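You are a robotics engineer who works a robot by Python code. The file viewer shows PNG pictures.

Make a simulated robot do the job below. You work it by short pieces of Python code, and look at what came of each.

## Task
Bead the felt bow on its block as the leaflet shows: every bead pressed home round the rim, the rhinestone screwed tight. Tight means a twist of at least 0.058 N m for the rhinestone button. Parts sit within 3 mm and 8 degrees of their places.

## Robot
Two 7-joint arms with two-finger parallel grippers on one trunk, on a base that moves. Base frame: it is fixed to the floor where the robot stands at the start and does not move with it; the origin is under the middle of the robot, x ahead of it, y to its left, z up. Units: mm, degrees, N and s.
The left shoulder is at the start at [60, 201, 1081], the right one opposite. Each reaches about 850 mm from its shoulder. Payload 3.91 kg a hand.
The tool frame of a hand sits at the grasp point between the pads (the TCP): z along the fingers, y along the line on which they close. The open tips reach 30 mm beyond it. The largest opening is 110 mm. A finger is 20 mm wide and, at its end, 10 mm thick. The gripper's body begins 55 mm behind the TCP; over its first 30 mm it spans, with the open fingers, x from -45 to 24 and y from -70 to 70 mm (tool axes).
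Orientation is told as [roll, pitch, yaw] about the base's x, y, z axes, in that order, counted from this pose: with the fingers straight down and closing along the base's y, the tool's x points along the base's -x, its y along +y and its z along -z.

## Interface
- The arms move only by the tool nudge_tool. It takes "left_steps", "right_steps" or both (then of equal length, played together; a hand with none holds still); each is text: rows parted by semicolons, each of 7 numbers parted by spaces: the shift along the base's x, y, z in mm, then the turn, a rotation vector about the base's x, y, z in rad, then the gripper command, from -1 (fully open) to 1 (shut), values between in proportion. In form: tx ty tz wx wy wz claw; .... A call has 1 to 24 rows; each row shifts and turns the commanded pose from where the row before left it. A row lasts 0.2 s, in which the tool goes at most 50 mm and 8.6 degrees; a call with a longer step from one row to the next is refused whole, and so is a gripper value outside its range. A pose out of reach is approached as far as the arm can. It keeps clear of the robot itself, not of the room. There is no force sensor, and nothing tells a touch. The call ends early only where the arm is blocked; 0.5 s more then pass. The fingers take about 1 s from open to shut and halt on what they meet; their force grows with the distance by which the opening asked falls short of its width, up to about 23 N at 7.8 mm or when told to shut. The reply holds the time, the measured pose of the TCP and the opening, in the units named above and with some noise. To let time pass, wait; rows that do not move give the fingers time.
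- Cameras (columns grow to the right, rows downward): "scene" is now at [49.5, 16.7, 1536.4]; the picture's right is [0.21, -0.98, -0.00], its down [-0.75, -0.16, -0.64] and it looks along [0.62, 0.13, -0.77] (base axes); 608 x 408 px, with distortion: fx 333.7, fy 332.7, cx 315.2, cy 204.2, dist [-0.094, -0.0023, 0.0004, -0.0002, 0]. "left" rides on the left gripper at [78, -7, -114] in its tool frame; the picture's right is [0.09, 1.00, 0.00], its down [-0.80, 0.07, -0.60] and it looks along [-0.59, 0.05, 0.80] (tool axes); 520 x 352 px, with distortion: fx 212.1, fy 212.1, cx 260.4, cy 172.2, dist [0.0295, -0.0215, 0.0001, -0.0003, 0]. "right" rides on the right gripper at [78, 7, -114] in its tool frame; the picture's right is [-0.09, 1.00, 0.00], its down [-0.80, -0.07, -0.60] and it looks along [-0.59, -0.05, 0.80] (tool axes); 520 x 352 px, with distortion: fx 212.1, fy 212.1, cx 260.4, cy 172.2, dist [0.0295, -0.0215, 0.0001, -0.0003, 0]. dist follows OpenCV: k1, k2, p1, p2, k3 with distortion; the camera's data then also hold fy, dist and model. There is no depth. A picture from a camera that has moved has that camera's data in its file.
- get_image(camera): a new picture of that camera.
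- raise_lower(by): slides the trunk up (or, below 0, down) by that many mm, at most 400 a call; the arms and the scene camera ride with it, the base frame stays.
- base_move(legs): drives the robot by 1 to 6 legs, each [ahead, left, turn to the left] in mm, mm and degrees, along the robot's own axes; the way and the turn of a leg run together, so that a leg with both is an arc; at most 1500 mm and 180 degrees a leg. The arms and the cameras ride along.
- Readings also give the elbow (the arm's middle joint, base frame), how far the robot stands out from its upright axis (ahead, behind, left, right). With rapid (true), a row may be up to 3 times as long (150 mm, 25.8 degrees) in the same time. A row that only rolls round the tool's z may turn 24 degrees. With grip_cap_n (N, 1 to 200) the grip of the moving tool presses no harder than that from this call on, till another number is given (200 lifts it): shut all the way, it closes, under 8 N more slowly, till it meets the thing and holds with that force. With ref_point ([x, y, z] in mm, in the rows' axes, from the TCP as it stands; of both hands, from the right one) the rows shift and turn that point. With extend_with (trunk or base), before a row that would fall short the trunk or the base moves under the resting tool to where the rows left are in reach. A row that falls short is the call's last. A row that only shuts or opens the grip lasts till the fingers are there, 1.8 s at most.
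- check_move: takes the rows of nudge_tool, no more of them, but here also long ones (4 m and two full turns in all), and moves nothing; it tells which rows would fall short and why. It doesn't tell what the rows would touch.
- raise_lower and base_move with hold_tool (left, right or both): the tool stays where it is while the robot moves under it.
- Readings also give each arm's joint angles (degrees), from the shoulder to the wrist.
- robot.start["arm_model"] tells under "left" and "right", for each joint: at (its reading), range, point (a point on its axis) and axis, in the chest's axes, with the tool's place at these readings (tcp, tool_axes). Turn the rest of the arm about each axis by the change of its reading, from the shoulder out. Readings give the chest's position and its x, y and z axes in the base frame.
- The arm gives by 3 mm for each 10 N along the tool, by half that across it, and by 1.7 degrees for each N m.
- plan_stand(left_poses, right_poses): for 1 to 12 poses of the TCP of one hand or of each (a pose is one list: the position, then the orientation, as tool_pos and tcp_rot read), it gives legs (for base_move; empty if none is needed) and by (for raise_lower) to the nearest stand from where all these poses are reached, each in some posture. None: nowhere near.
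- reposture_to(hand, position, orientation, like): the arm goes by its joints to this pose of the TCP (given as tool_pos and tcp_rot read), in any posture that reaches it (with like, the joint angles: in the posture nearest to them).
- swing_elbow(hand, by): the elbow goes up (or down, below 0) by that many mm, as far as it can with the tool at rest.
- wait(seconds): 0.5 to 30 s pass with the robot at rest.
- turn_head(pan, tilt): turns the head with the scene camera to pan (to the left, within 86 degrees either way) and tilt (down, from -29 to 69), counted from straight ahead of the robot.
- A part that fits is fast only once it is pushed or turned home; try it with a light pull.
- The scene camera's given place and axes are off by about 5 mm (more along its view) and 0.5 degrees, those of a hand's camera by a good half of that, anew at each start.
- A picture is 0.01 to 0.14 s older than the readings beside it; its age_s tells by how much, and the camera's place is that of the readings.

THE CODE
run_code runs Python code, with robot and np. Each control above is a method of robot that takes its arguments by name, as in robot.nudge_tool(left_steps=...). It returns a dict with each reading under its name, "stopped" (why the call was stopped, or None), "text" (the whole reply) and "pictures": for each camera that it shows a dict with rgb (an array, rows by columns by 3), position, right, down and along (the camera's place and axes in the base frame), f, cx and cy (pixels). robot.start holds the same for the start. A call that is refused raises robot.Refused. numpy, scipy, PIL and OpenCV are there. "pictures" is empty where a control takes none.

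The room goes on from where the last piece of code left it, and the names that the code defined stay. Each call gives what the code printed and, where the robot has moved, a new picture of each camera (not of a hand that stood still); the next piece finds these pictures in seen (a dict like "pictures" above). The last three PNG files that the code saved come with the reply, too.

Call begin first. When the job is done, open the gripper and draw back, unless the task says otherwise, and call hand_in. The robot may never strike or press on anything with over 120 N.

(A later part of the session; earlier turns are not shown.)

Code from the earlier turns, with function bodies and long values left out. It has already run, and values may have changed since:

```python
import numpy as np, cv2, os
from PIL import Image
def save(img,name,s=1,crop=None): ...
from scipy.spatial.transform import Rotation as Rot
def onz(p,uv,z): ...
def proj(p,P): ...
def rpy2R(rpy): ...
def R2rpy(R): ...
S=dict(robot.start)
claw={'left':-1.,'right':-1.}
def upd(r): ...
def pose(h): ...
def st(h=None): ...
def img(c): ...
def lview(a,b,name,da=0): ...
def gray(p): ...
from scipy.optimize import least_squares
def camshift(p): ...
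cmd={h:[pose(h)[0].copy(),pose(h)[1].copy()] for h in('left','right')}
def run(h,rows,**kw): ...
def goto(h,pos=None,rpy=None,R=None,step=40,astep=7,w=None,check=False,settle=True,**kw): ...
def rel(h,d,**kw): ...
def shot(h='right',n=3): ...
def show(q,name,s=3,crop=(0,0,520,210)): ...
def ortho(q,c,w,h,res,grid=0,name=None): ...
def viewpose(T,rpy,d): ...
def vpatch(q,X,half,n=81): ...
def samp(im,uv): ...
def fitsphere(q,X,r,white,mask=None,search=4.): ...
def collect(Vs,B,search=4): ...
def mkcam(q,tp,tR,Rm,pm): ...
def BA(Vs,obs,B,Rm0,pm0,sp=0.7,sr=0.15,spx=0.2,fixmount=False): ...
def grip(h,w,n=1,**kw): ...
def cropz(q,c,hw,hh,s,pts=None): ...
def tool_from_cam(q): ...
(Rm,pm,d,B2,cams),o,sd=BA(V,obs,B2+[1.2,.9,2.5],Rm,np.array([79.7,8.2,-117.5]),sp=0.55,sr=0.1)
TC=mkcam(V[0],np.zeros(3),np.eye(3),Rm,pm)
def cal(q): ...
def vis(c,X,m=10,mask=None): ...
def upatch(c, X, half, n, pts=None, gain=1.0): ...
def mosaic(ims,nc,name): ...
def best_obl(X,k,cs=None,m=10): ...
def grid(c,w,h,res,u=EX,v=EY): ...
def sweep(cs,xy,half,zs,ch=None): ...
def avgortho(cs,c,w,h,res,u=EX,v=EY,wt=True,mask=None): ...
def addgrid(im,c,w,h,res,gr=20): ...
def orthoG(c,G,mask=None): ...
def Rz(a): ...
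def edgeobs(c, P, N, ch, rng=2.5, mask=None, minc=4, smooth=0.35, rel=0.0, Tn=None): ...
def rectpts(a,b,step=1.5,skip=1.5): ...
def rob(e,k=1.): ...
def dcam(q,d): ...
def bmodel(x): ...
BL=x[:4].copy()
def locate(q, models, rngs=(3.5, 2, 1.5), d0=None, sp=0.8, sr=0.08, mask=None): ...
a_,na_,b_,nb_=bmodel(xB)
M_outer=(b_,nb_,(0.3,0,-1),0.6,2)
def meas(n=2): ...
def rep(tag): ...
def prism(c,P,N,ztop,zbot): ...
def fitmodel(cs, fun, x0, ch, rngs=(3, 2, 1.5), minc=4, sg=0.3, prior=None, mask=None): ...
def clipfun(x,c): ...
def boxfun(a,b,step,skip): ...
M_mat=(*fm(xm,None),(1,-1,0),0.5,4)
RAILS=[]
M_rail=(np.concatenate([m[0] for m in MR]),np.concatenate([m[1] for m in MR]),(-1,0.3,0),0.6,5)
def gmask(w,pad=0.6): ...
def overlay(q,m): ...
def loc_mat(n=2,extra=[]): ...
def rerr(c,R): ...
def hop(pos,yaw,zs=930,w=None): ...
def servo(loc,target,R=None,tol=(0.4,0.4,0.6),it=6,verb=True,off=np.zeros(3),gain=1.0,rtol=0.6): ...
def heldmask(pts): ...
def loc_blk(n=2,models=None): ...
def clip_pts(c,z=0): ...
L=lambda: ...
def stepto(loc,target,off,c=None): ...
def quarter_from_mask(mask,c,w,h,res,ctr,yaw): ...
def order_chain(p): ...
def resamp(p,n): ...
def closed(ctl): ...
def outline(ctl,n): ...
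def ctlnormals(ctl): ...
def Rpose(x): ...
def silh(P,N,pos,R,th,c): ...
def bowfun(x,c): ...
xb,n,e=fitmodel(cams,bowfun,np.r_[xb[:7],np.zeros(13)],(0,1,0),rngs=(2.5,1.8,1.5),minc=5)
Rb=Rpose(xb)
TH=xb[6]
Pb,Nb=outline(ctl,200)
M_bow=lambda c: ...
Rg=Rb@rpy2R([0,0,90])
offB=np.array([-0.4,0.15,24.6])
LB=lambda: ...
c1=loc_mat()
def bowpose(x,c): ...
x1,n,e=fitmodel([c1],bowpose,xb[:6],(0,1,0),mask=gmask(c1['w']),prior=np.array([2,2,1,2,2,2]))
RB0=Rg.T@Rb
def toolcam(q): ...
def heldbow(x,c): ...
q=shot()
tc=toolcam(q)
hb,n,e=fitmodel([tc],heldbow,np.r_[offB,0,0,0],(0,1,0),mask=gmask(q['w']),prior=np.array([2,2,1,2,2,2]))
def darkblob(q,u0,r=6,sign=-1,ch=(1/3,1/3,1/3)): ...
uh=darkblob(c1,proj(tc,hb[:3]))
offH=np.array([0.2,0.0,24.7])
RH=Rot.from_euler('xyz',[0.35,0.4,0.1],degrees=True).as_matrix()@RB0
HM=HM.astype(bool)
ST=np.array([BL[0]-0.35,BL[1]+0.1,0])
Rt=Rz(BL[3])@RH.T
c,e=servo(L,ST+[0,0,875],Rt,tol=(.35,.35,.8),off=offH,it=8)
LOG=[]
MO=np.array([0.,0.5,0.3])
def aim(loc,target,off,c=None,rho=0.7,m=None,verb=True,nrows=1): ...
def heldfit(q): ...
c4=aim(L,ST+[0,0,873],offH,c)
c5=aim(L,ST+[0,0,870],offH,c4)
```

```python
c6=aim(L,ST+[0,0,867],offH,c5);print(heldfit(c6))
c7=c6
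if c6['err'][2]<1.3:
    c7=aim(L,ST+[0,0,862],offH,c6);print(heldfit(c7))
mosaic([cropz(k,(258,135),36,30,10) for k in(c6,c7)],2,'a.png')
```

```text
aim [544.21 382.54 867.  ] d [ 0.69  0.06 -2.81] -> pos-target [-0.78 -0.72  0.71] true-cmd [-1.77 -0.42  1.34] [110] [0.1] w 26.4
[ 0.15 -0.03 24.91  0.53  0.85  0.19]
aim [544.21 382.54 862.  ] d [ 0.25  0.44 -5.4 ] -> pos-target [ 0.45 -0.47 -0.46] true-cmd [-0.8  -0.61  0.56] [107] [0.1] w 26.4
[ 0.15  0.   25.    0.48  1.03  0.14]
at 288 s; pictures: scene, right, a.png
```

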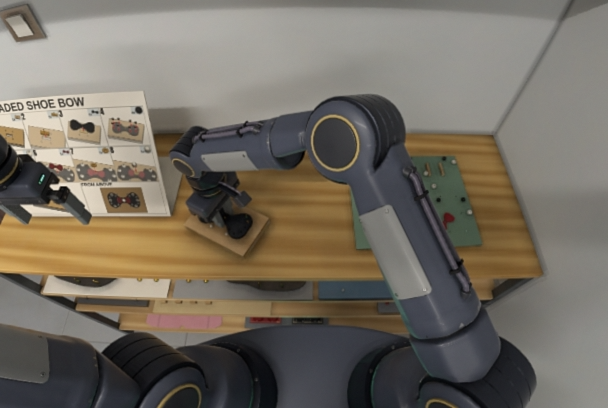

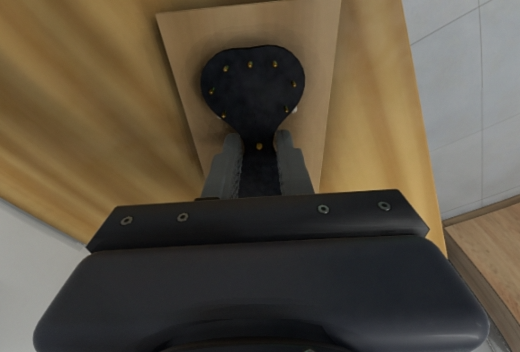

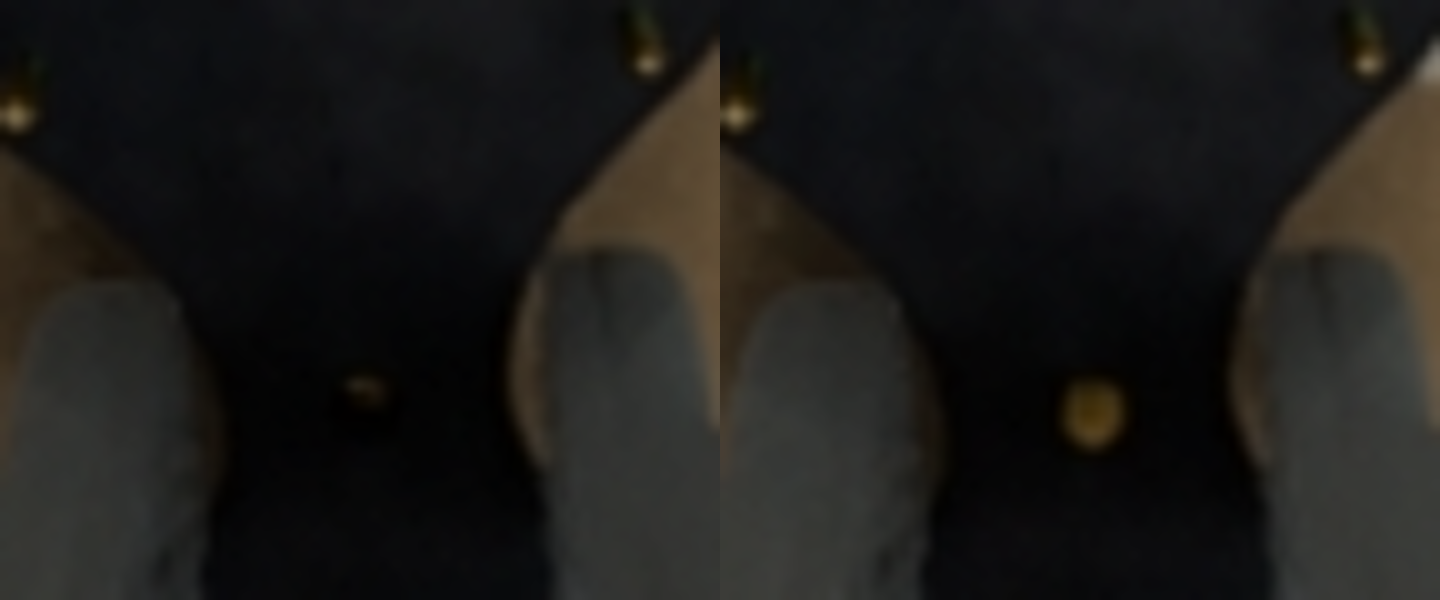

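```python
c=c7;cs_=[]
for z in(856,852,849):
    c=aim(L,ST+[0,0,z],offH,c);print(heldfit(c));cs_.append(c)
    if c['err'][2]>1.4: break
mosaic([cropz(k,(258,120),60,60,6) for k in cs_[-2:]],2,'a.png')
```

```text
aim [544.21 382.54 856.  ] d [-0.69  0.14 -5.46] -> pos-target [-1.17 -0.88  0.64] true-cmd [-1.73 -1.15  1.12] [110] [0.1] w 26.4
[ 0.16  0.04 24.92 -0.11  1.01 -0.01]
aim [544.21 382.54 852.  ] d [ 0.65  0.38 -4.39] -> pos-target [ 0.27 -0.16  0.  ] true-cmd [-0.94 -0.81  0.88] [102] [0.1] w 26.4
[ 0.13  0.06 25.09  0.09  1.14  0.02]
aim [544.21 382.54 849.  ] d [-0.55 -0.23 -2.83] -> pos-target [ 0.34 -0.22  2.67] true-cmd [-0.26 -0.61  3.37] [103] [0.1] w 26.4
[ 0.14  0.01 24.85  0.25  0.89  0.13]
at 291 s; pictures: scene, right, a.png
```

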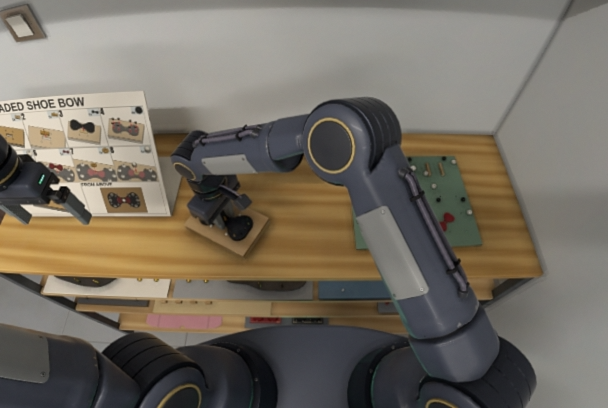

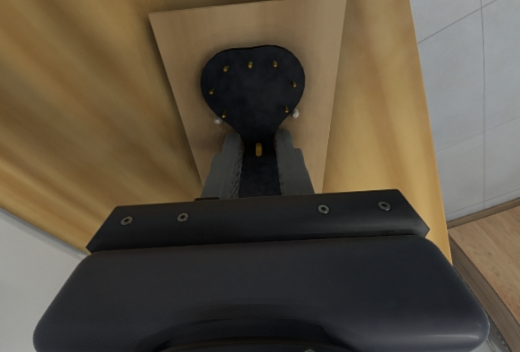

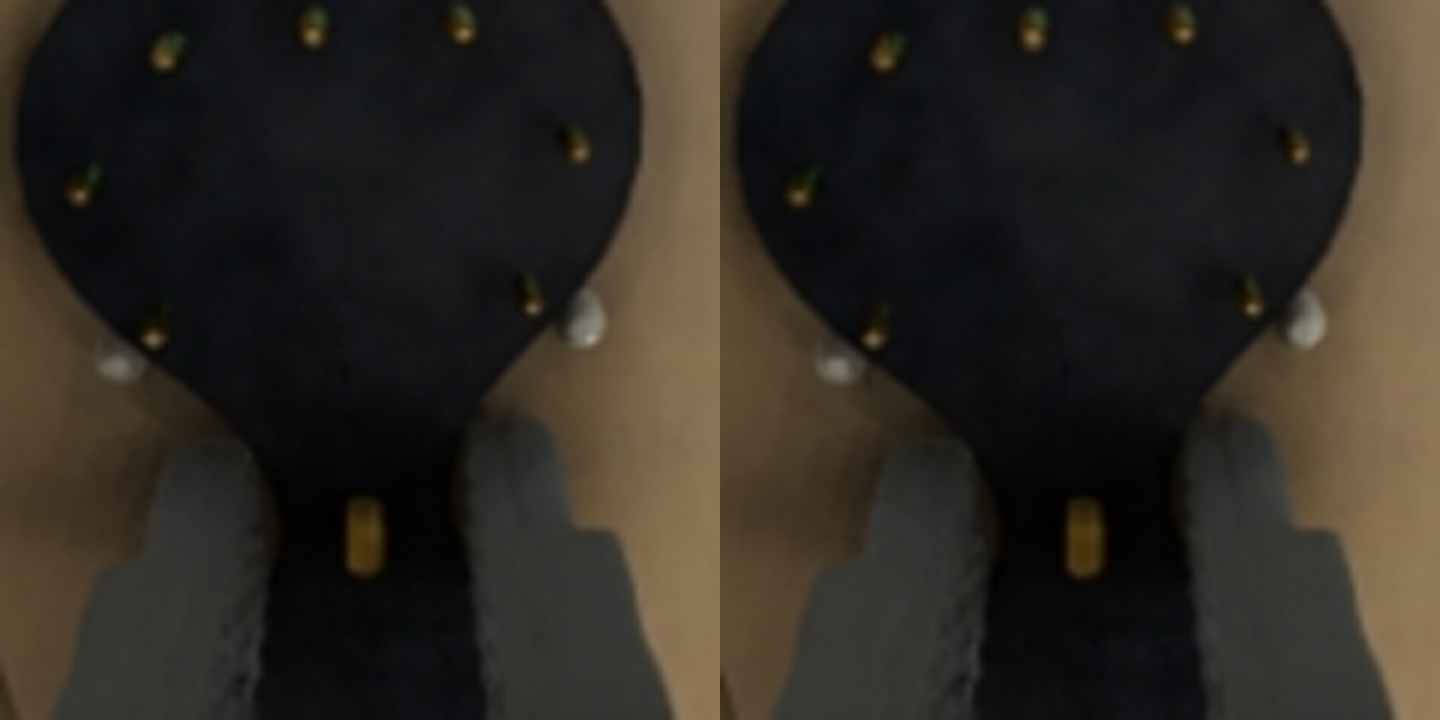

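```python
rel('right',[0,0,1.8]);print(grip('right',40));rel('right',[0,0,35],step=10)
HM=np.zeros((352,520),bool)
grip('right',110)
T=np.array([BL[0],BL[1],855.])
VW=[]
for rpy,d_ in [((0,0,71),205),((0,-25,71),215),((0,0,115),205),((0,0,161),205),((0,-25,140),215),((0,0,25),205),((0,0,-19),205),((0,-25,-19),215),((0,0,-65),205),((0,0,-109),205),((0,-20,-70),215)]:
    pos=viewpose(T,rpy,d_)
    t=goto('right',pos,rpy=rpy,check=True)
    if 'every row' not in t: print('skip',rpy,pos,t[:250]);continue
    goto('right',pos,rpy=rpy);c=loc_blk(n=3,models=[M_outer]);VW.append(c);print(rpy,pos,c['d'],c['n'],c['res'],S['right_joint angles'][6])
xw,n,e=fitmodel(VW,lambda x,c:silh(Pb,Nb,x[:3],Rpose(x),x[6],c),np.r_[ST[:2],851.4,0,0,-19,7.3],(0.5,0.5,0),minc=5);print(xw,n,e)
mosaic([upatch(k,T,75,375,gain=1.5) for k in VW],4,'a.png')
```

```text
40.5
(0, 0, 71) [551.58 381.3  931.07] [-0.13 -0.13  0.53 -0.02  0.01 -0.03] [167] [0.1] 2.2
(0, -25, 71) [538.69 343.88 931.27] [-1.09 -0.22  0.32 -0.04  0.01 -0.02] [174] [0.1] 12.3
(0, 0, 115) [550.4  386.49 931.07] [0.91 0.8  0.79 0.02 0.   0.02] [160] [0.1] -37.6
(0, 0, 161) [545.7  389.45 931.07] [-0.57  0.56 -0.21 -0.02 -0.09  0.05] [151] [0.28] -79.5
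(0, -25, 140) [578.46 363.14 931.27] [-0.01 -1.    0.24 -0.02  0.07  0.02] [173] [0.13] -76.4
(0, 0, 25) [548.62 376.61 931.07] [ 0.17  0.18 -0.64  0.02  0.03 -0.06] [156] [0.1] 42.7
(0, 0, -19) [543.43 375.43 931.07] [-0.15  0.3   1.12 -0.02  0.    0.01] [165] [0.1] 81.7
(0, -25, -19) [506.   388.32 931.27] [ 0.45  0.87 -0.22  0.05  0.07 -0.01] [164] [0.1] 101.8
(0, 0, -65) [538.73 378.39 931.07] [-0.31 -0.29 -0.18 -0.   -0.01  0.04] [154] [0.1] 122.3
(0, 0, -109) [537.55 383.58 931.07] [-0.53  1.16  0.41  0.03  0.03  0.09] [148] [0.09] 160.6
(0, -20, -70) [527.19 409.72 934.33] [ 0.25  0.28  0.54 -0.03 -0.    0.08] [163] [0.13] 133.8
[544.51 382.13 851.68   0.     0.27 -18.84   6.89] 2187 0.0998399469379506
at 322 s; pictures: scene, right, a.png
```

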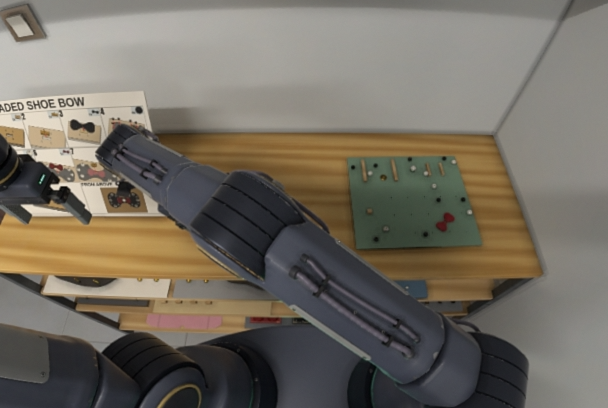

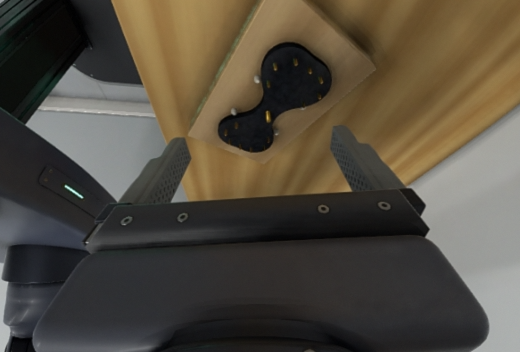

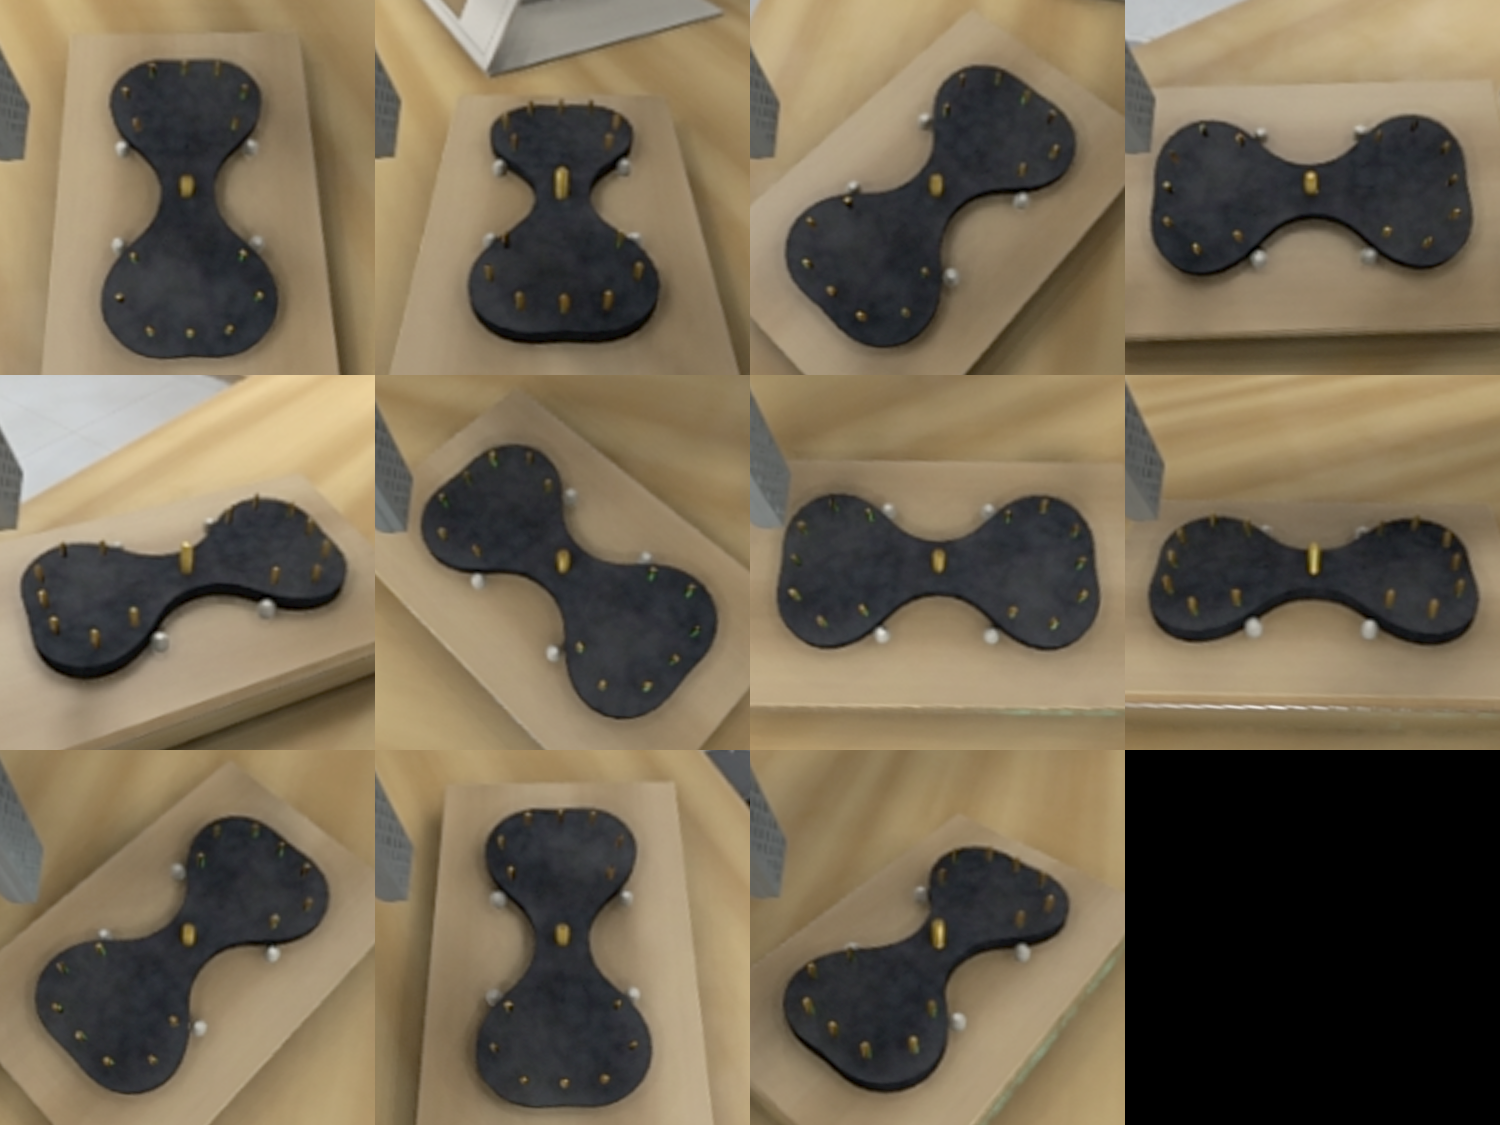

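```python
goto('right',[540,340,950],rpy=[0,0,0])
BW=np.array([xw[0],xw[1],xw[2],0,0,xw[5]]);THW=xw[6]
def M_bw(c): return (*silh(Pb,Nb,BW[:3],Rpose(BW),THW,c),(0.5,0.5,0),0.35,5)
VW2=[locate(k,[M_bw,(b_,nb_,(0.3,0,-1),1.0,2)]) for k in VW];print([k['res'] for k in VW2])
PIN0=np.array([(sx*a,sy*b) for sy in(1,-1) for sx,a,b in[(1,20.5,28.4),(1,25.2,43.9),(1,14.2,55.5),(1,0,56.5),(-1,14.2,55.5),(-1,25.2,43.9),(-1,20.5,28.4)]])
def pinvol(cs,pos,R,dz):
    out=[]
    for p in PIN0:
        G=grid(pos+R@np.r_[p,dz],8,8,5,R[:,0],-R[:,1]);L_=[];W=[]
        for q in cs:
            im,ok=orthoG(q,G)
            if ok.all(): L_.append(np.clip(im[...,0]-im[...,2],0,25));W.append((200/np.linalg.norm(G[0,0]-q['position']))**3)
        out.append(np.average(np.sqrt(np.array(L_)+.5),0,W)**2)
    return np.array(out)
t=(np.arange(40)+.5)/5-4
for nm,cs,pos,R in(('block',VW2,BW[:3],Rpose(BW)),('mat',cams,xb[:3],Rb)):
    for dz in(0,2,4,5,6,7,8,9,10):
        v=pinvol(cs,pos,R,dz);print(nm,dz,v.mean(0)[18:22,18:22].mean().round(1),end=' | ')
    v=pinvol(cs,pos,R,5);w=np.clip(v-0.5*v.max((1,2),keepdims=True),0,None)
    cx=(w.sum(1)*t).sum(1)/w.sum((1,2));cy=(w.sum(2)*t).sum(1)/w.sum((1,2));print();print((PIN0+np.c_[cx,cy]).T)
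X=BW[:3]+Rpose(BW)@np.array([0,-56.5,4])
ims=[upatch(VW2[1],X,22,600,gain=1.6,pts=[BW[:3]+Rpose(BW)@np.array([0,-56.5,z]) for z in(0,4,8)])]
X=BW[:3]+Rpose(BW)@np.array([-22,-36,4])
ims+=[upatch(VW2[7],X,22,600,gain=1.6,pts=[BW[:3]+Rpose(BW)@np.array([-20.5,-28.4,z]) for z in(0,4,8)])]
mosaic(ims,2,'a.png')
```

```text
[[0.1, 0.1], [0.1, 0.1], [0.1, 0.19], [0.11, 0.31], [0.1, 0.31], [0.1, 0.2], [0.1, 0.11], [0.1, 0.17], [0.1, 0.1], [0.1, 0.11], [0.1, 0.11]]
block 0 10.4 | block 2 17.6 | block 4 21.6 | block 5 22.9 | block 6 23.5 | block 7 23.7 | block 8 23.2 | block 9 21.5 | block 10 17.7 | 
[[ 20.75  25.29  14.34   0.08 -14.27 -25.37 -20.67  20.83  25.42  14.15   0.02 -14.23 -25.45 -20.97]
 [ 28.37  43.87  55.7   56.73  55.68  43.81  28.38 -28.19 -43.69 -55.6  -56.7  -55.59 -43.71 -28.18]]
mat 0 5.6 | mat 2 11.5 | mat 4 17.7 | mat 5 19.8 | mat 6 21.0 | mat 7 21.1 | mat 8 20.0 | mat 9 16.7 | mat 10 11.2 | 
[[ 20.48  25.19  14.2    0.01 -14.43 -25.44 -20.78  20.39  25.02  14.02  -0.19 -14.34 -25.47 -20.71]
 [ 28.66  43.96  55.7   56.8   55.92  43.98  28.54 -28.33 -43.61 -55.47 -56.46 -55.48 -43.74 -28.33]]
at 326 s; pictures: scene, right, a.png
```

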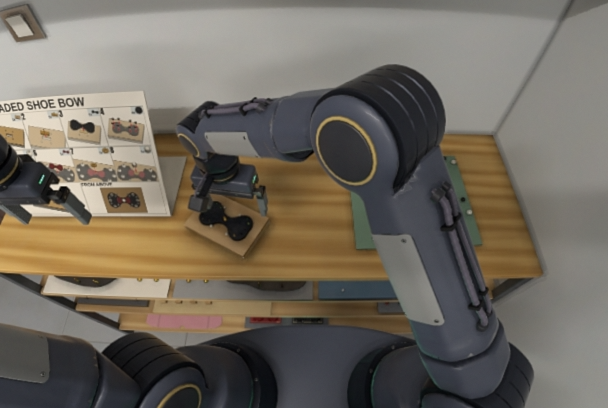

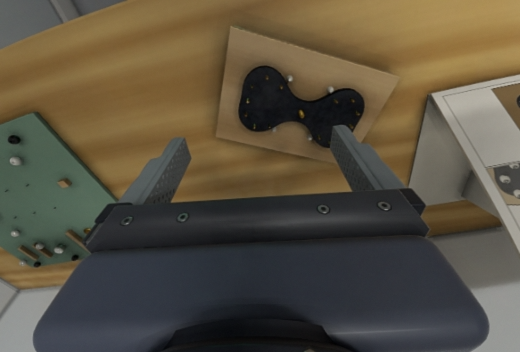

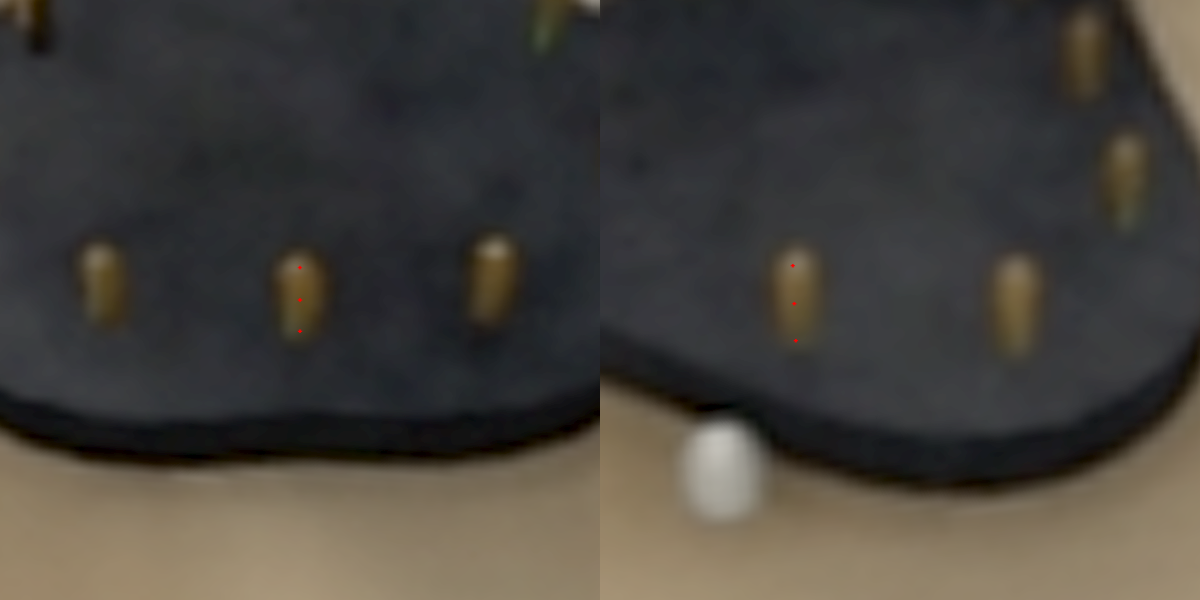

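```python
PIN=np.array([(sx*a,sy*b) for sy in(1,-1) for sx,a,b in[(1,20.75,28.35),(1,25.35,43.8),(1,14.25,55.65),(1,0,56.7),(-1,14.25,55.65),(-1,25.35,43.8),(-1,20.75,28.35)]])
PINBLACK=[0,2,4,6,7,9,11,13];PINWHITE=[1,3,5,8,10,12]
BEAD=B2.copy();RB=np.array([5.55]*8+[5.95]*6)
onmat=set(range(14))
ex=np.array([np.cos(np.radians(10.4)),np.sin(np.radians(10.4))]);ey=np.array([-ex[1],ex[0]])
PEG=[np.array([612.3,-182.])+i*49.6*ex+j*41.7*ey for i in range(3) for j in range(5)]
def rectcloud(cx,cy,yaw,a,b):
    P,_=rectpts(a,b,0.7,0);return (P@Rz(yaw).T)[:,:2]+[cx,cy]
redc=None
def mat_obst(skip=None,extra=True):
    O=[np.c_[rectcloud(*r[:5]),np.zeros(len(rectcloud(*r[:5])))] for r in RAILS]
    O.append(np.array([[*p,1.2] for p in PEG]))
    O+= [np.array([[*BEAD[j,:2],RB[j]]]) for j in onmat if j!=skip]
    if 'washer' in left_on_mat and skip!='washer': O.append(np.array([[740,22,9.]]))
    if 'rhine' in left_on_mat and skip!='rhine': O.append(np.array([[779.5,-53,8.]]))
    if 'red' in left_on_mat and skip!='red': O.append(np.array([[645,-141,15.],[616,-122,15.]]))
    return np.concatenate(O)
left_on_mat={'washer','rhine','red'}
def clearance(ctr,yaw,xoff,w0,w1,O,t=10.8,hw=10):
    R=rpy2R([0,0,yaw])[:2,:2];L_=(O[:,:2]-ctr)@R+[xoff,0]
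    dx=np.abs(L_[:,0])-hw;dy=np.abs(np.abs(L_[:,1])-(w0/2+w1/2+t)/2)-(w1/2+t-w0/2)/2
    d=np.hypot(np.maximum(dx,0),np.maximum(dy,0))+np.minimum(np.maximum(dx,dy),0)
    return (d-O[:,2]).min()
for j in range(14):
    O=mat_obst(j);best=[]
    for xo in(0,2,-2,4,-4,5.5,-5.5):
        cl=[(min(clearance(BEAD[j,:2],y,xo,10,18,O),5)-abs(y-25)*0.004,y) for y in range(-50,125,2)];best.append((xo,round(float(max(cl)[0]),1),max(cl)[1]))
    print(j,BEAD[j,:2],best)
print('place')
for k in range(7):
    O=np.array([[*PIN[i],5.55 if (i in PINBLACK and (k in PINWHITE or 1)) else 1.5] for i in range(14) if i!=k]+[[0,0,2]]);best=[]
    for xo in(0,2,4,5.5,7):
        cl=[(min(clearance(PIN[k],y,xo,10,16,O),5),y) for y in range(-180,180,1)];best.append((xo,round(float(max(cl)[0]),1),max(cl)[1]))
    print(k,PIN[k],best)
```

```text
0 [758.83 103.52] [(0, 4.8, 72), (2, 4.8, 64), (-2, 4.8, 80), (4, 4.9, 56), (-4, 4.8, -34), (5.5, 4.9, 50), (-5.5, 4.8, -28)]
1 [773.86  45.3 ] [(0, 5.0, 22), (2, 5.0, 26), (-2, 5.0, 16), (4, 5.0, 26), (-4, 4.9, 10), (5.5, 5.0, 26), (-5.5, 4.9, 6)]
2 [810.87 -45.4 ] [(0, 5.0, 26), (2, 5.0, 26), (-2, 5.0, 26), (4, 5.0, 26), (-4, 5.0, 26), (5.5, 5.0, 26), (-5.5, 5.0, 26)]
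3 [ 828.56 -139.37] [(0, 4.7, 106), (2, 4.6, 116), (-2, 4.7, 100), (4, 5.0, 24), (-4, 4.7, 94), (5.5, 5.0, 26), (-5.5, 4.5, 88)]
4 [ 700.98 -180.35] [(0, 5.0, 34), (2, 4.9, 50), (-2, 5.0, 26), (4, 4.9, 60), (-4, 5.0, 26), (5.5, 4.3, 62), (-5.5, 5.0, 26)]
5 [ 689.93 -117.28] [(0, 4.6, -26), (2, 3.7, -26), (-2, 4.8, -16), (4, 4.1, 124), (-4, 4.9, 2), (5.5, 4.6, 118), (-5.5, 4.9, 12)]
6 [588.32 -82.78] [(0, 4.8, 86), (2, 4.8, 76), (-2, 4.7, 98), (4, 4.8, 68), (-4, 4.6, 114), (5.5, 4.8, 64), (-5.5, 4.6, 118)]
7 [558.46  31.76] [(0, 5.0, 26), (2, 5.0, 26), (-2, 5.0, 26), (4, 5.0, 26), (-4, 5.0, 26), (5.5, 5.0, 26), (-5.5, 5.0, 26)]
8 [745.91  57.95] [(0, 0.9, 100), (2, -1.1, 100), (-2, 2.0, 102), (4, -2.8, -50), (-4, 1.9, 92), (5.5, -1.8, -50), (-5.5, 2.5, 88)]
9 [768.41 -87.56] [(0, -2.5, 110), (2, -1.4, 102), (-2, -3.4, 114), (4, 0.3, 102), (-4, -3.2, -50), (5.5, 1.8, 102), (-5.5, -1.7, -50)]
10 [ 730.72 -107.38] [(0, 5.0, 26), (2, 5.0, 26), (-2, 5.0, 26), (4, 5.0, 26), (-4, 5.0, 26), (5.5, 5.0, 26), (-5.5, 5.0, 26)]
11 [ 820.37 -165.29] [(0, 5.0, 32), (2, 4.9, 40), (-2, 5.0, 26), (4, 4.9, 48), (-4, 5.0, 26), (5.5, 4.9, 56), (-5.5, 5.0, 26)]
12 [ 665.   -192.93] [(0, 4.8, 66), (2, 4.8, 76), (-2, 4.9, 56), (4, 4.8, -26), (-4, 4.9, 50), (5.5, 4.8, -22), (-5.5, 4.9, 44)]
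13 [588.09  11.06] [(0, 5.0, 26), (2, 5.0, 26), (-2, 5.0, 26), (4, 5.0, 26), (-4, 5.0, 32), (5.5, 5.0, 26), (-5.5, 5.0, 16)]
place
0 [20.75 28.35] [(0, 5.0, 81), (2, 5.0, -81), (4, 5.0, -68), (5.5, 5.0, -60), (7, 5.0, -53)]
1 [25.35 43.8 ] [(0, -1.5, 103), (2, -1.9, 117), (4, -1.8, -100), (5.5, -1.2, -104), (7, -0.6, 133)]
2 [14.25 55.65] [(0, 2.0, 157), (2, 2.7, -35), (4, 3.3, -45), (5.5, 3.3, -47), (7, 3.4, 176)]
3 [ 0.  56.7] [(0, 0.3, 0), (2, -0.1, -176), (4, -0.6, -176), (5.5, -0.6, -176), (7, -0.6, -176)]
4 [-14.25  55.65] [(0, 2.0, 23), (2, 2.7, -145), (4, 3.3, -135), (5.5, 3.3, -133), (7, 3.4, 4)]
5 [-25.35  43.8 ] [(0, -1.5, 77), (2, -1.9, 63), (4, -1.8, -80), (5.5, -1.2, -76), (7, -0.6, 47)]
6 [-20.75  28.35] [(0, 5.0, 115), (2, 5.0, -54), (4, 5.0, -47), (5.5, 5.0, -42), (7, 5.0, -37)]
at 326 s; pictures: none, as the robot has not moved
```

```python
def sphsil(X,r,c,n=48):
    d=X-c['position'];d=d/np.linalg.norm(d);e1=np.cross(c['down'],d);e1/=np.linalg.norm(e1);e2=np.cross(d,e1)
    th=np.linspace(0,2*np.pi,n,endpoint=False);N=np.cos(th)[:,None]*e1+np.sin(th)[:,None]*e2;T=-np.sin(th)[:,None]*e1+np.cos(th)[:,None]*e2
    return X+r*N,N,T,e1,e2
def fitsph(c,X,r,ch,mask,rngs=(3,2,1.5),minc=3,sg=0.3,freer=False):
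    X=np.array(X,float);n=0;e=9
    for rng in rngs:
        P,N,T,e1,e2=sphsil(X,r,c,72);idx,uv,nn,s_=edgeobs(c,P,N,ch,rng,mask=mask,minc=minc,Tn=T)
        if len(idx)<6: return X,len(idx),9
        f=lambda x:np.r_[rob(((proj(c,P[idx]+x[0]*e1+x[1]*e2+x[2]*N[idx])-uv)*nn).sum(1)/sg),x[:2]/3,x[2]/(0.5 if freer else 0.03)]
        o=least_squares(f,[0,0,0.],method='lm');X=X+o.x[0]*e1+o.x[1]*e2;r=r+o.x[2];n=len(idx);e=float(np.median(np.abs(o.fun[:-3]))*sg)
    return (X,n,round(e,2))+((r,) if freer else ())
def alongray(c,X,z): o=np.array(c['position']);return o+(X-o)*(z-o[2])/(X[2]-o[2])
def beadch(j): return (0,1,0) if j<8 else (-.5,0,-.5)
MM=np.array([0.,0.,0.])
def loc_mat(n=2,extra=[],hm=None):
    q=shot(n=n);m=gmask(q['w']);m=m if hm is None else m|hm
    return locate(q,[M_mat,M_rail]+extra,mask=m,sp=0.7)
def seebead(c,j):
    X,n,e=fitsph(c,BEAD[j],RB[j] if j<8 else 5.8,beadch(j),gmask(c['w']));return alongray(c,X,BEAD[j,2]),n,e
def pick_approach(j,yaw,xo=0,dz=3.0,w=18):
    off=np.array([-0.4+xo,0.15,30-dz]);R=rpy2R([0,0,yaw])
    hop(BEAD[j]-R@off+[0,0,22],yaw,w=w)
    c=loc_mat();X,n,e=seebead(c,j);print('bead seen',X,'stored',BEAD[j],n,e,'rot',np.degrees(rerr(c,R)))
    assert np.linalg.norm(X-BEAD[j])<2.5
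    rv=rerr(c,R)
    if np.degrees(np.linalg.norm(rv[:2]))>0.7: run('right',[[0,0,0,*rv,claw['right']]]);upd(robot.wait(seconds=0.5));c=loc_mat()
    m=(c['T']-cmd['right'][0])*0.5
    c=aim(loc_mat,X+[0,0,11],off,c,m=m);m=(c['T']-cmd['right'][0])*0.6+m*0.4
    X,n,e=seebead(c,j)
    for k in range(3):
        el=c['TR'].T@(c['T']+c['TR']@off-X)
        if abs(el[0])<0.9 and abs(el[1])<1.2: break
        c=aim(loc_mat,X+[0,0,10+k%2*2],off,c,m=m);X,n,e=seebead(c,j)
    for k in range(8):
        c=aim(loc_mat,X,off,c,m=m,rho=0.7 if k==0 else 0.85);X,n,e=seebead(c,j)
        el=c['TR'].T@(X-c['T'])-off;print('   bead in tool - wanted',el,n,e)
        if abs(el[0])<0.9 and abs(el[1])<0.5 and abs(el[2])<0.65: break
    return c,X
goto('right',[560,150,940],rpy=[0,0,26])
c,X=pick_approach(7,26)
Image.fromarray(cropz(c,(258,140),36,30,12,pts=proj(c,sphsil(X,5.55,c,24)[0]))).save('a.png');print(X-BEAD[7])
```

```text
bead seen [559.57  31.93 834.07] stored [558.46  31.76 834.07] 72 0.1 rot [ 0.11 -0.05  0.13]
aim [559.57  31.93 845.07] d [ -0.47   0.64 -13.38] -> pos-target [ 0.09 -0.83  0.24] true-cmd [ 1.63 -1.3   2.62] [98, 52] [0.2, 0.1] w 18.0
aim [559.63  32.07 834.07] d [  0.05   0.85 -11.09] -> pos-target [-1.04  0.38 -1.2 ] true-cmd [ 0.51 -0.8   1.27] [87, 53] [0.19, 0.11] w 18.0
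   bead in tool - wanted [-0.87 -0.8  -1.2 ] 72 0.14
aim [559.72  32.12 834.07] d [ 1.   -0.32  1.07] -> pos-target [-0.18 -0.09  0.3 ] true-cmd [ 0.45 -0.9   1.7 ] [91, 54] [0.14, 0.1] w 18.0
   bead in tool - wanted [-0.25 -0.14  0.31] 72 0.07
[1.36 0.25 0.  ]
at 334 s; pictures: scene, right, a.png
```

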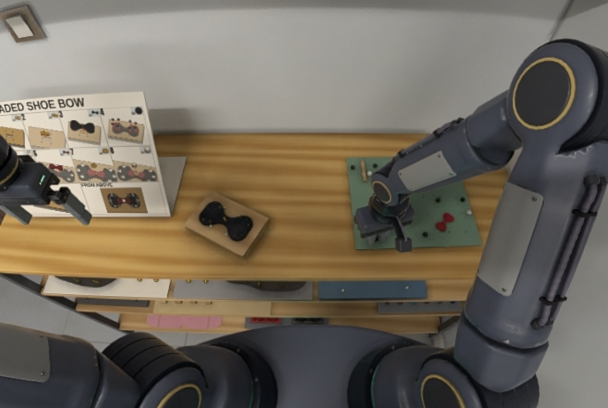

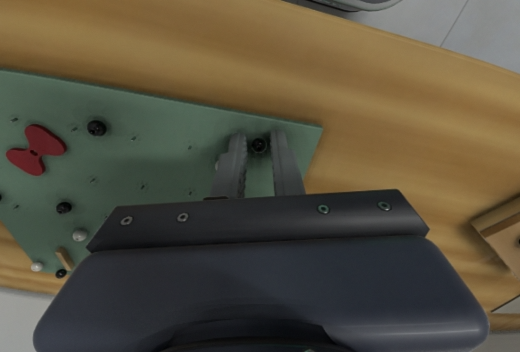

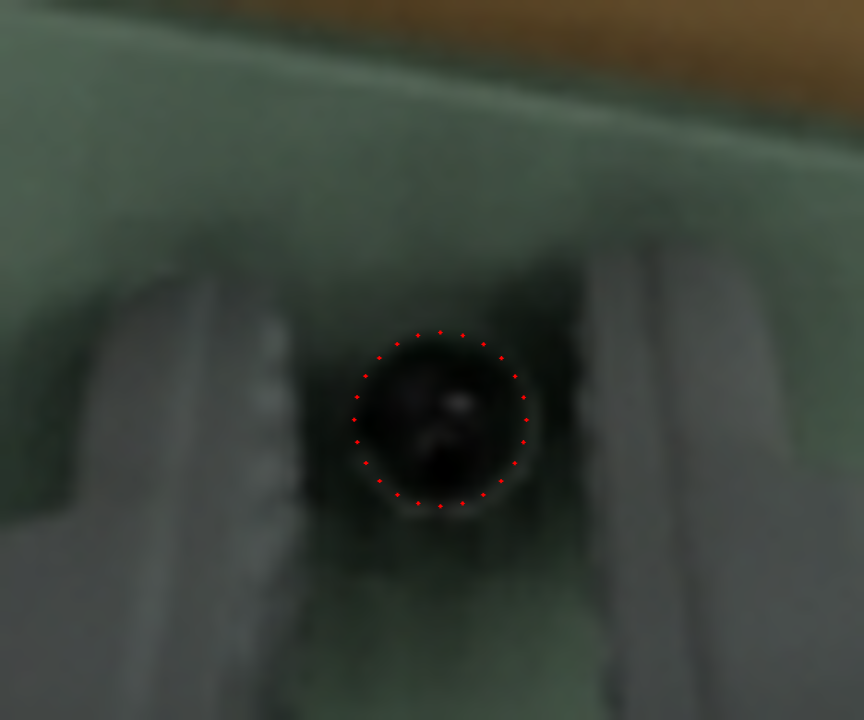

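```python
def locate(q,models,rngs=(3.5,2,1.5),d0=None,sp=0.8,sr=0.08,mask=None):
    d=np.zeros(6) if d0 is None else d0.copy()
    for rng in rngs:
        c=dcam(q,d);O=[]
        for m in models:
            m=m(c) if callable(m) else m
            P,N,ch,sg,minc=m[:5]
            if len(P)==0: continue
            idx,uv,n,s_=edgeobs(c,P,N,ch,rng,minc=minc,mask=mask,Tn=m[5] if len(m)>5 else None)
            if len(idx): O.append((P[idx],uv,n,sg))
        def res(d):
            c=dcam(q,d)
            return np.concatenate([rob(((proj(c,P)-uv)*n).sum(1)/sg) for P,uv,n,sg in O]+[d/[sp,sp,sp,sr,sr,sr]])
        o=least_squares(res,d,method='lm');d=o.x
    c=dcam(q,d);c['T']=q['tp']+d[:3];c['TR']=Rot.from_rotvec(np.radians(d[3:6])).as_matrix()@q['tR'];c['d']=d
    c['n']=[len(x[0]) for x in O];c['res']=[round(float(np.median(np.abs(((proj(c,P)-uv)*n).sum(1)))),2) for P,uv,n,sg in O]
    return c
def M_beads(js,white):
    def f(c):
        S_=[sphsil(BEAD[j],5.75 if white else 5.55,c,24) for j in js]
        if not S_: return (np.zeros((0,3)),)*2+((0,1,0),1,1)
        return (np.concatenate([s[0] for s in S_]),np.concatenate([s[1] for s in S_]),(-.5,0,-.5) if white else (0,1,0),0.35,4,np.concatenate([s[2] for s in S_]))
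    return f
def mat_models(skip=None):
    return [M_mat[:3]+(1.2,4),M_rail,M_beads([j for j in onmat if j<8 and j!=skip],False),M_beads([j for j in onmat if j>=8 and j!=skip],True)]
def loc_mat(n=2,extra=[],hm=None,skip=None):
    q=shot(n=n);m=gmask(q['w']);m=m if hm is None else m|hm
    return locate(q,mat_models(skip)+extra,mask=m,sp=0.7)
c2=loc_mat(n=4);print(c['d'],c2['d'],c2['n'],c2['res']);X,n,e=seebead(c2,7);print(X-BEAD[7],c2['TR'].T@(X-c2['T']))
for j in (6,5,10,13): print(j,seebead(c2,j)[0]-BEAD[j],seebead(c2,j)[1:])
```

```text
[ 2.31  0.71  1.27  0.06  0.05 -0.06] [ 1.36  0.28  0.96  0.07 -0.01 -0.06] [90, 54, 91, 38] [0.89, 0.1, 0.2, 0.31]
[ 0.29 -0.2   0.  ] [-0.5   0.04 26.99]
6 [0.28 0.04 0.  ] (72, 0.08)
5 [ 0.18 -0.08  0.  ] (72, 0.09)
10 [-0.05  0.02  0.  ] (44, 0.2)
13 [0. 0. 0.] (0, 9)
at 334 s; pictures: none, as the robot has not moved
```

```python
def gain_(im,g=1.8): return (255*(im/255.)**(1/g)).astype(np.uint8)
def pick_close(j,c,X,cap=15):
    z_t=(c['TR'].T@(X-c['T']))[2]
    w=grip('right',0,grip_cap_n=cap);ca=shot()
    rel('right',[0,0,25],step=10);onmat.discard(j)
    q=shot(n=4);tc=toolcam(q);X0=c['TR'].T@(X-c['T']);X0[1]=0.15
    Xh,n,e=fitsph(tc,X0,RB[j] if j<8 else 5.8,beadch(j),gmask(q['w']+1.2),rngs=(2,1.5,1.5));Xh=alongray(tc,Xh,z_t)
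    print('width',w,q['w'],'held at',Xh,'before',c['TR'].T@(X-c['T']),n,e)
    ims=[gain_(cropz(c,(258,143),20,18,12)),gain_(cropz(ca,(258,143),20,18,12)),gain_(cropz(q,(258,143),20,18,12,pts=proj(tc,np.r_[sphsil(Xh,RB[j],tc,16)[0],[Xh-[0,0,RB[j]-.25]]])))]
    return Xh,ims
Xh,ims=pick_close(7,c2,X);mosaic(ims,3,'a.png')
```

```text
width 10.7 10.7 held at [-0.16 -0.05 26.99] before [-0.5   0.04 26.99] 41 0.08
at 338 s; pictures: scene, right, a.png
```

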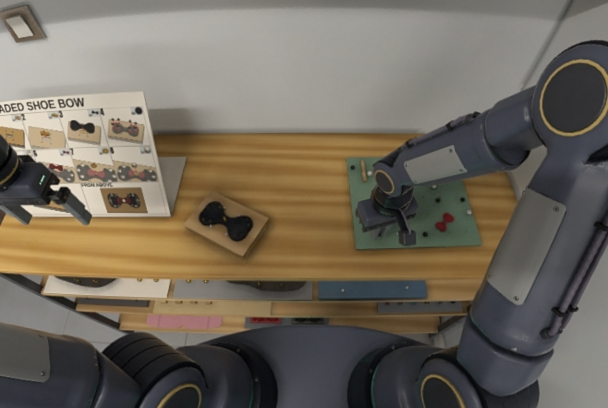

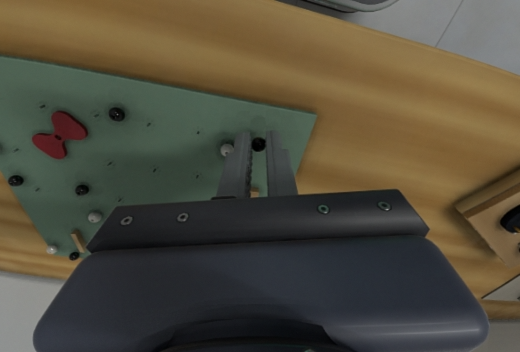

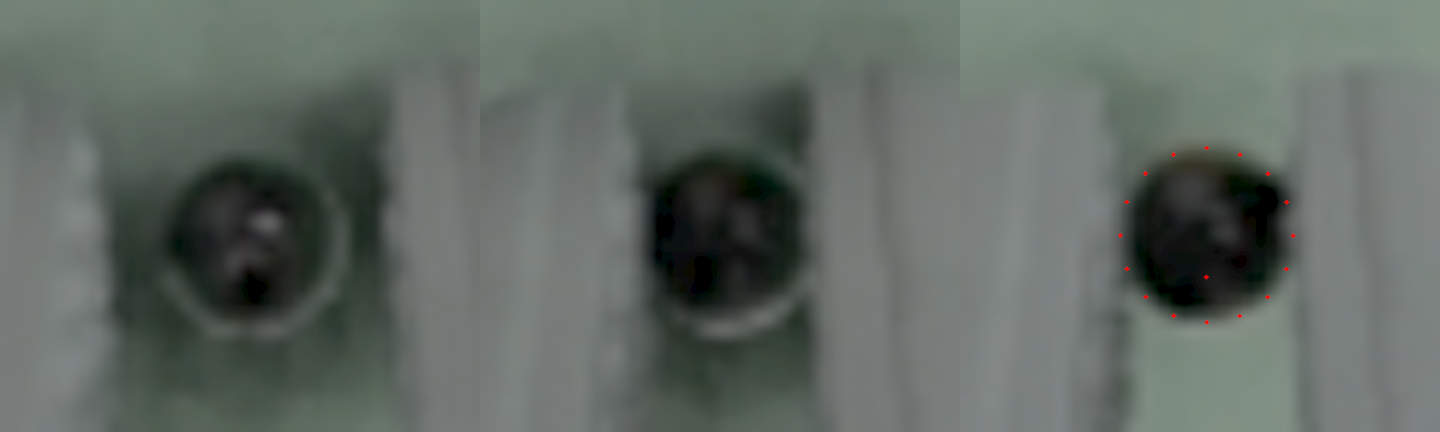

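```python
ims=[];QS=[]
for pos,rpy in[((560,150,930),(0,0,26)),((600,200,930),(0,0,80)),((600,200,930),(0,0,140)),((600,200,930),(0,-30,80)),((600,200,930),(0,0,-30))]:
    goto('right',pos,rpy=rpy);ps_=[img('right')['rgb'].astype(float) for _ in range(10)];m=np.mean(ps_,0);QS.append(m)
def zoomf(m,c,hw,s,g=2.2,top=255):
    x0=int(c[0]-hw);y0=int(c[1]-hw);im=cv2.resize(m[y0:y0+2*hw,x0:x0+2*hw].astype(np.float32),None,fx=s,fy=s,interpolation=cv2.INTER_CUBIC)
    return (255*np.clip(im/top,0,1)**(1/g)).astype(np.uint8)
mosaic([zoomf(m,(259,144),12,20,1.8,110) for m in QS+[np.mean(QS,0)]],3,'a.png')
```

```text
at 353 s; pictures: scene, right, a.png
```

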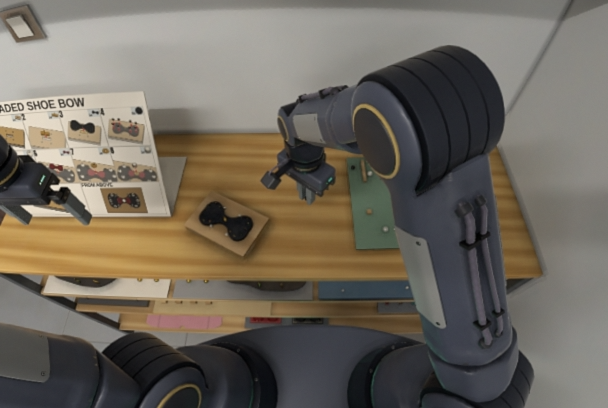

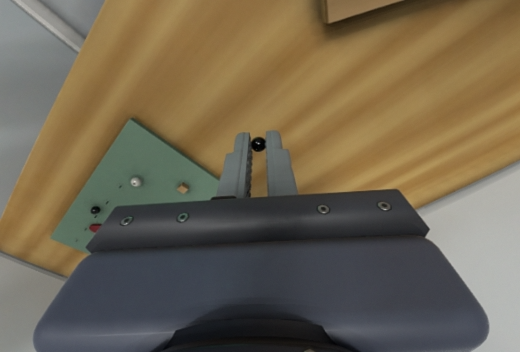

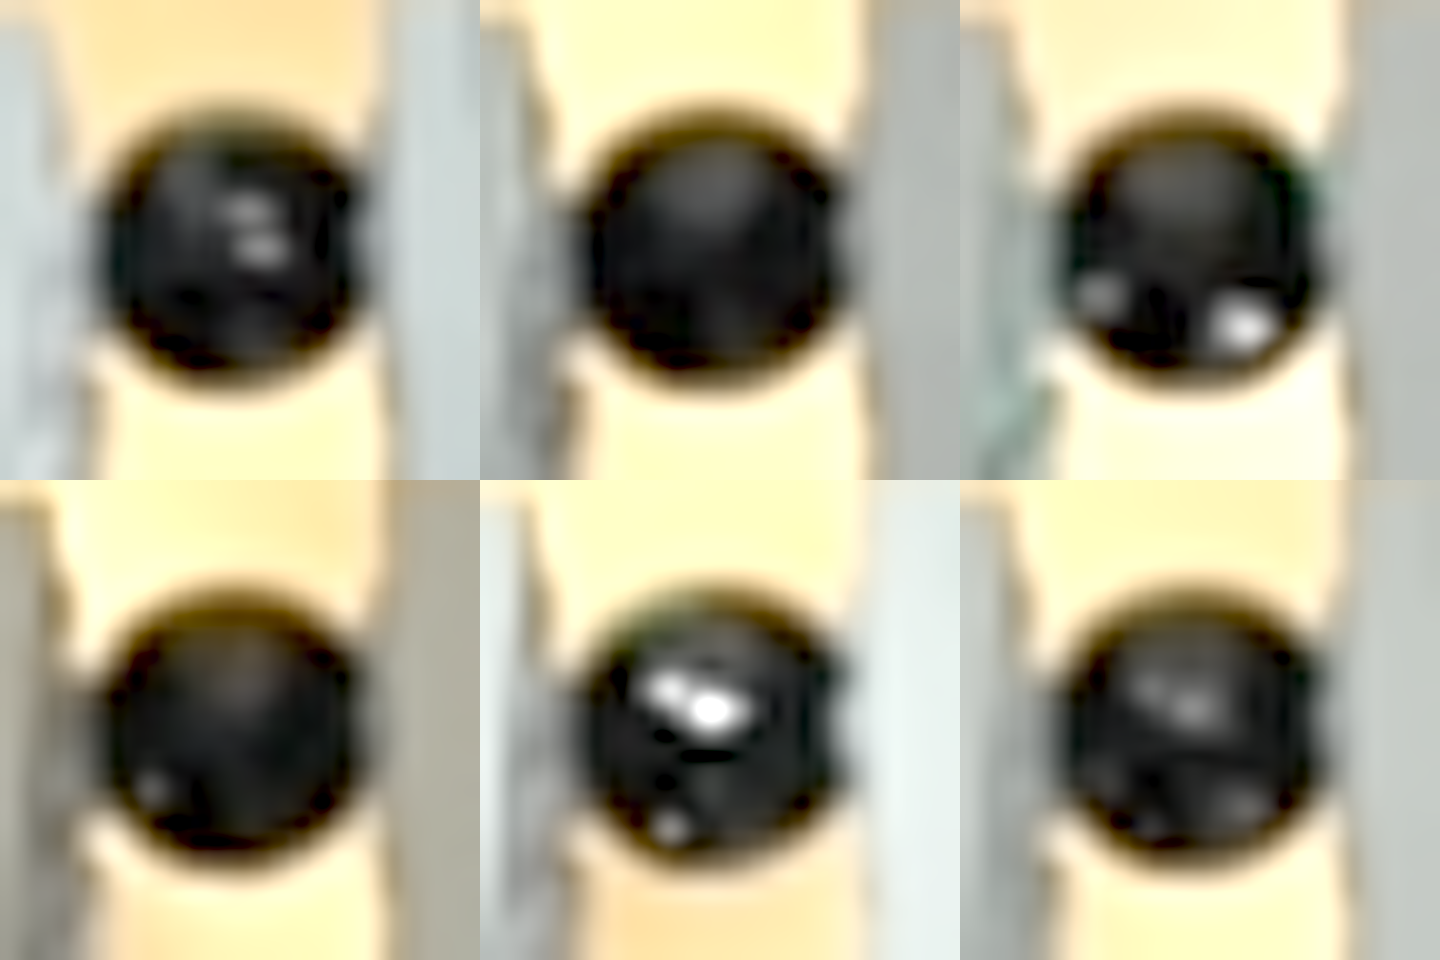

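```python
goto('right',[560,150,987],rpy=[0,0,90]);st('right')
print(goto('left',[480,420,1060],rpy=[0,-78,-90],check=True))
print(robot.plan_stand(left_poses=[[567,262,1012,0,-78,-90]])['text'])
```

```text
right t=357.9 [559.9, 146.9, 989.1] [0.0, 0.2, 90.1] w 10.7 q [-28.3, 34.1, 2.5, 103.9, -23.0, 54.9, -35.3] stop None
every row is in reach
legs: []
by: 0.0
at 358 s; pictures: scene, right
```

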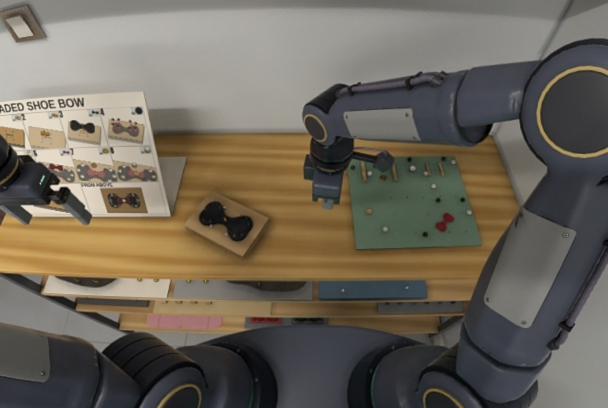

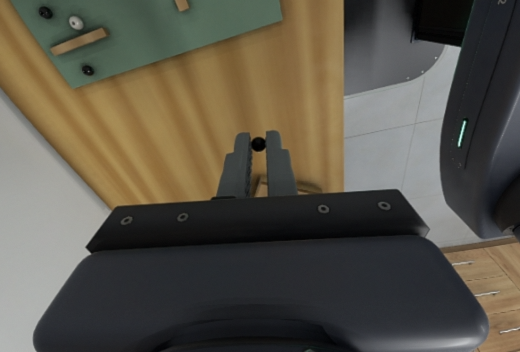

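```python
goto('left',[450,470,1080],rpy=[0,0,-30]);goto('left',[520,380,1050],rpy=[0,-78,-90]);st('left');print(S['left_elbow'])
print(goto('left',[567,225,1012],check=True))
goto('left',[567,225,1012],step=25);st('left');print(S['left_elbow'])
ql=shot('left',8);u=proj(ql,pose('right')[0]+[0,0,-27]);print(u)
save(cropz(ql,u,30,25,16)[::-1,::-1],'a.png')
```

```text
left t=364.7 [519.9, 380.9, 1051.2] [-0.4, -77.9, -89.6] w 109.8 q [3.3, 35.6, -32.4, 99.1, 52.9, 103.2, -149.1] stop None
[360.1, 455.9, 1336.2]
every row is in reach
left t=367.2 [566.9, 225.5, 1012.9] [-0.4, -77.9, -89.6] w 109.8 q [-6.6, 42.9, -18.2, 105.4, 66.4, 81.2, -148.0] stop None
[397.2, 418.8, 1324.1]
[256.6   78.92]
at 367 s; pictures: scene, left, a.png
```

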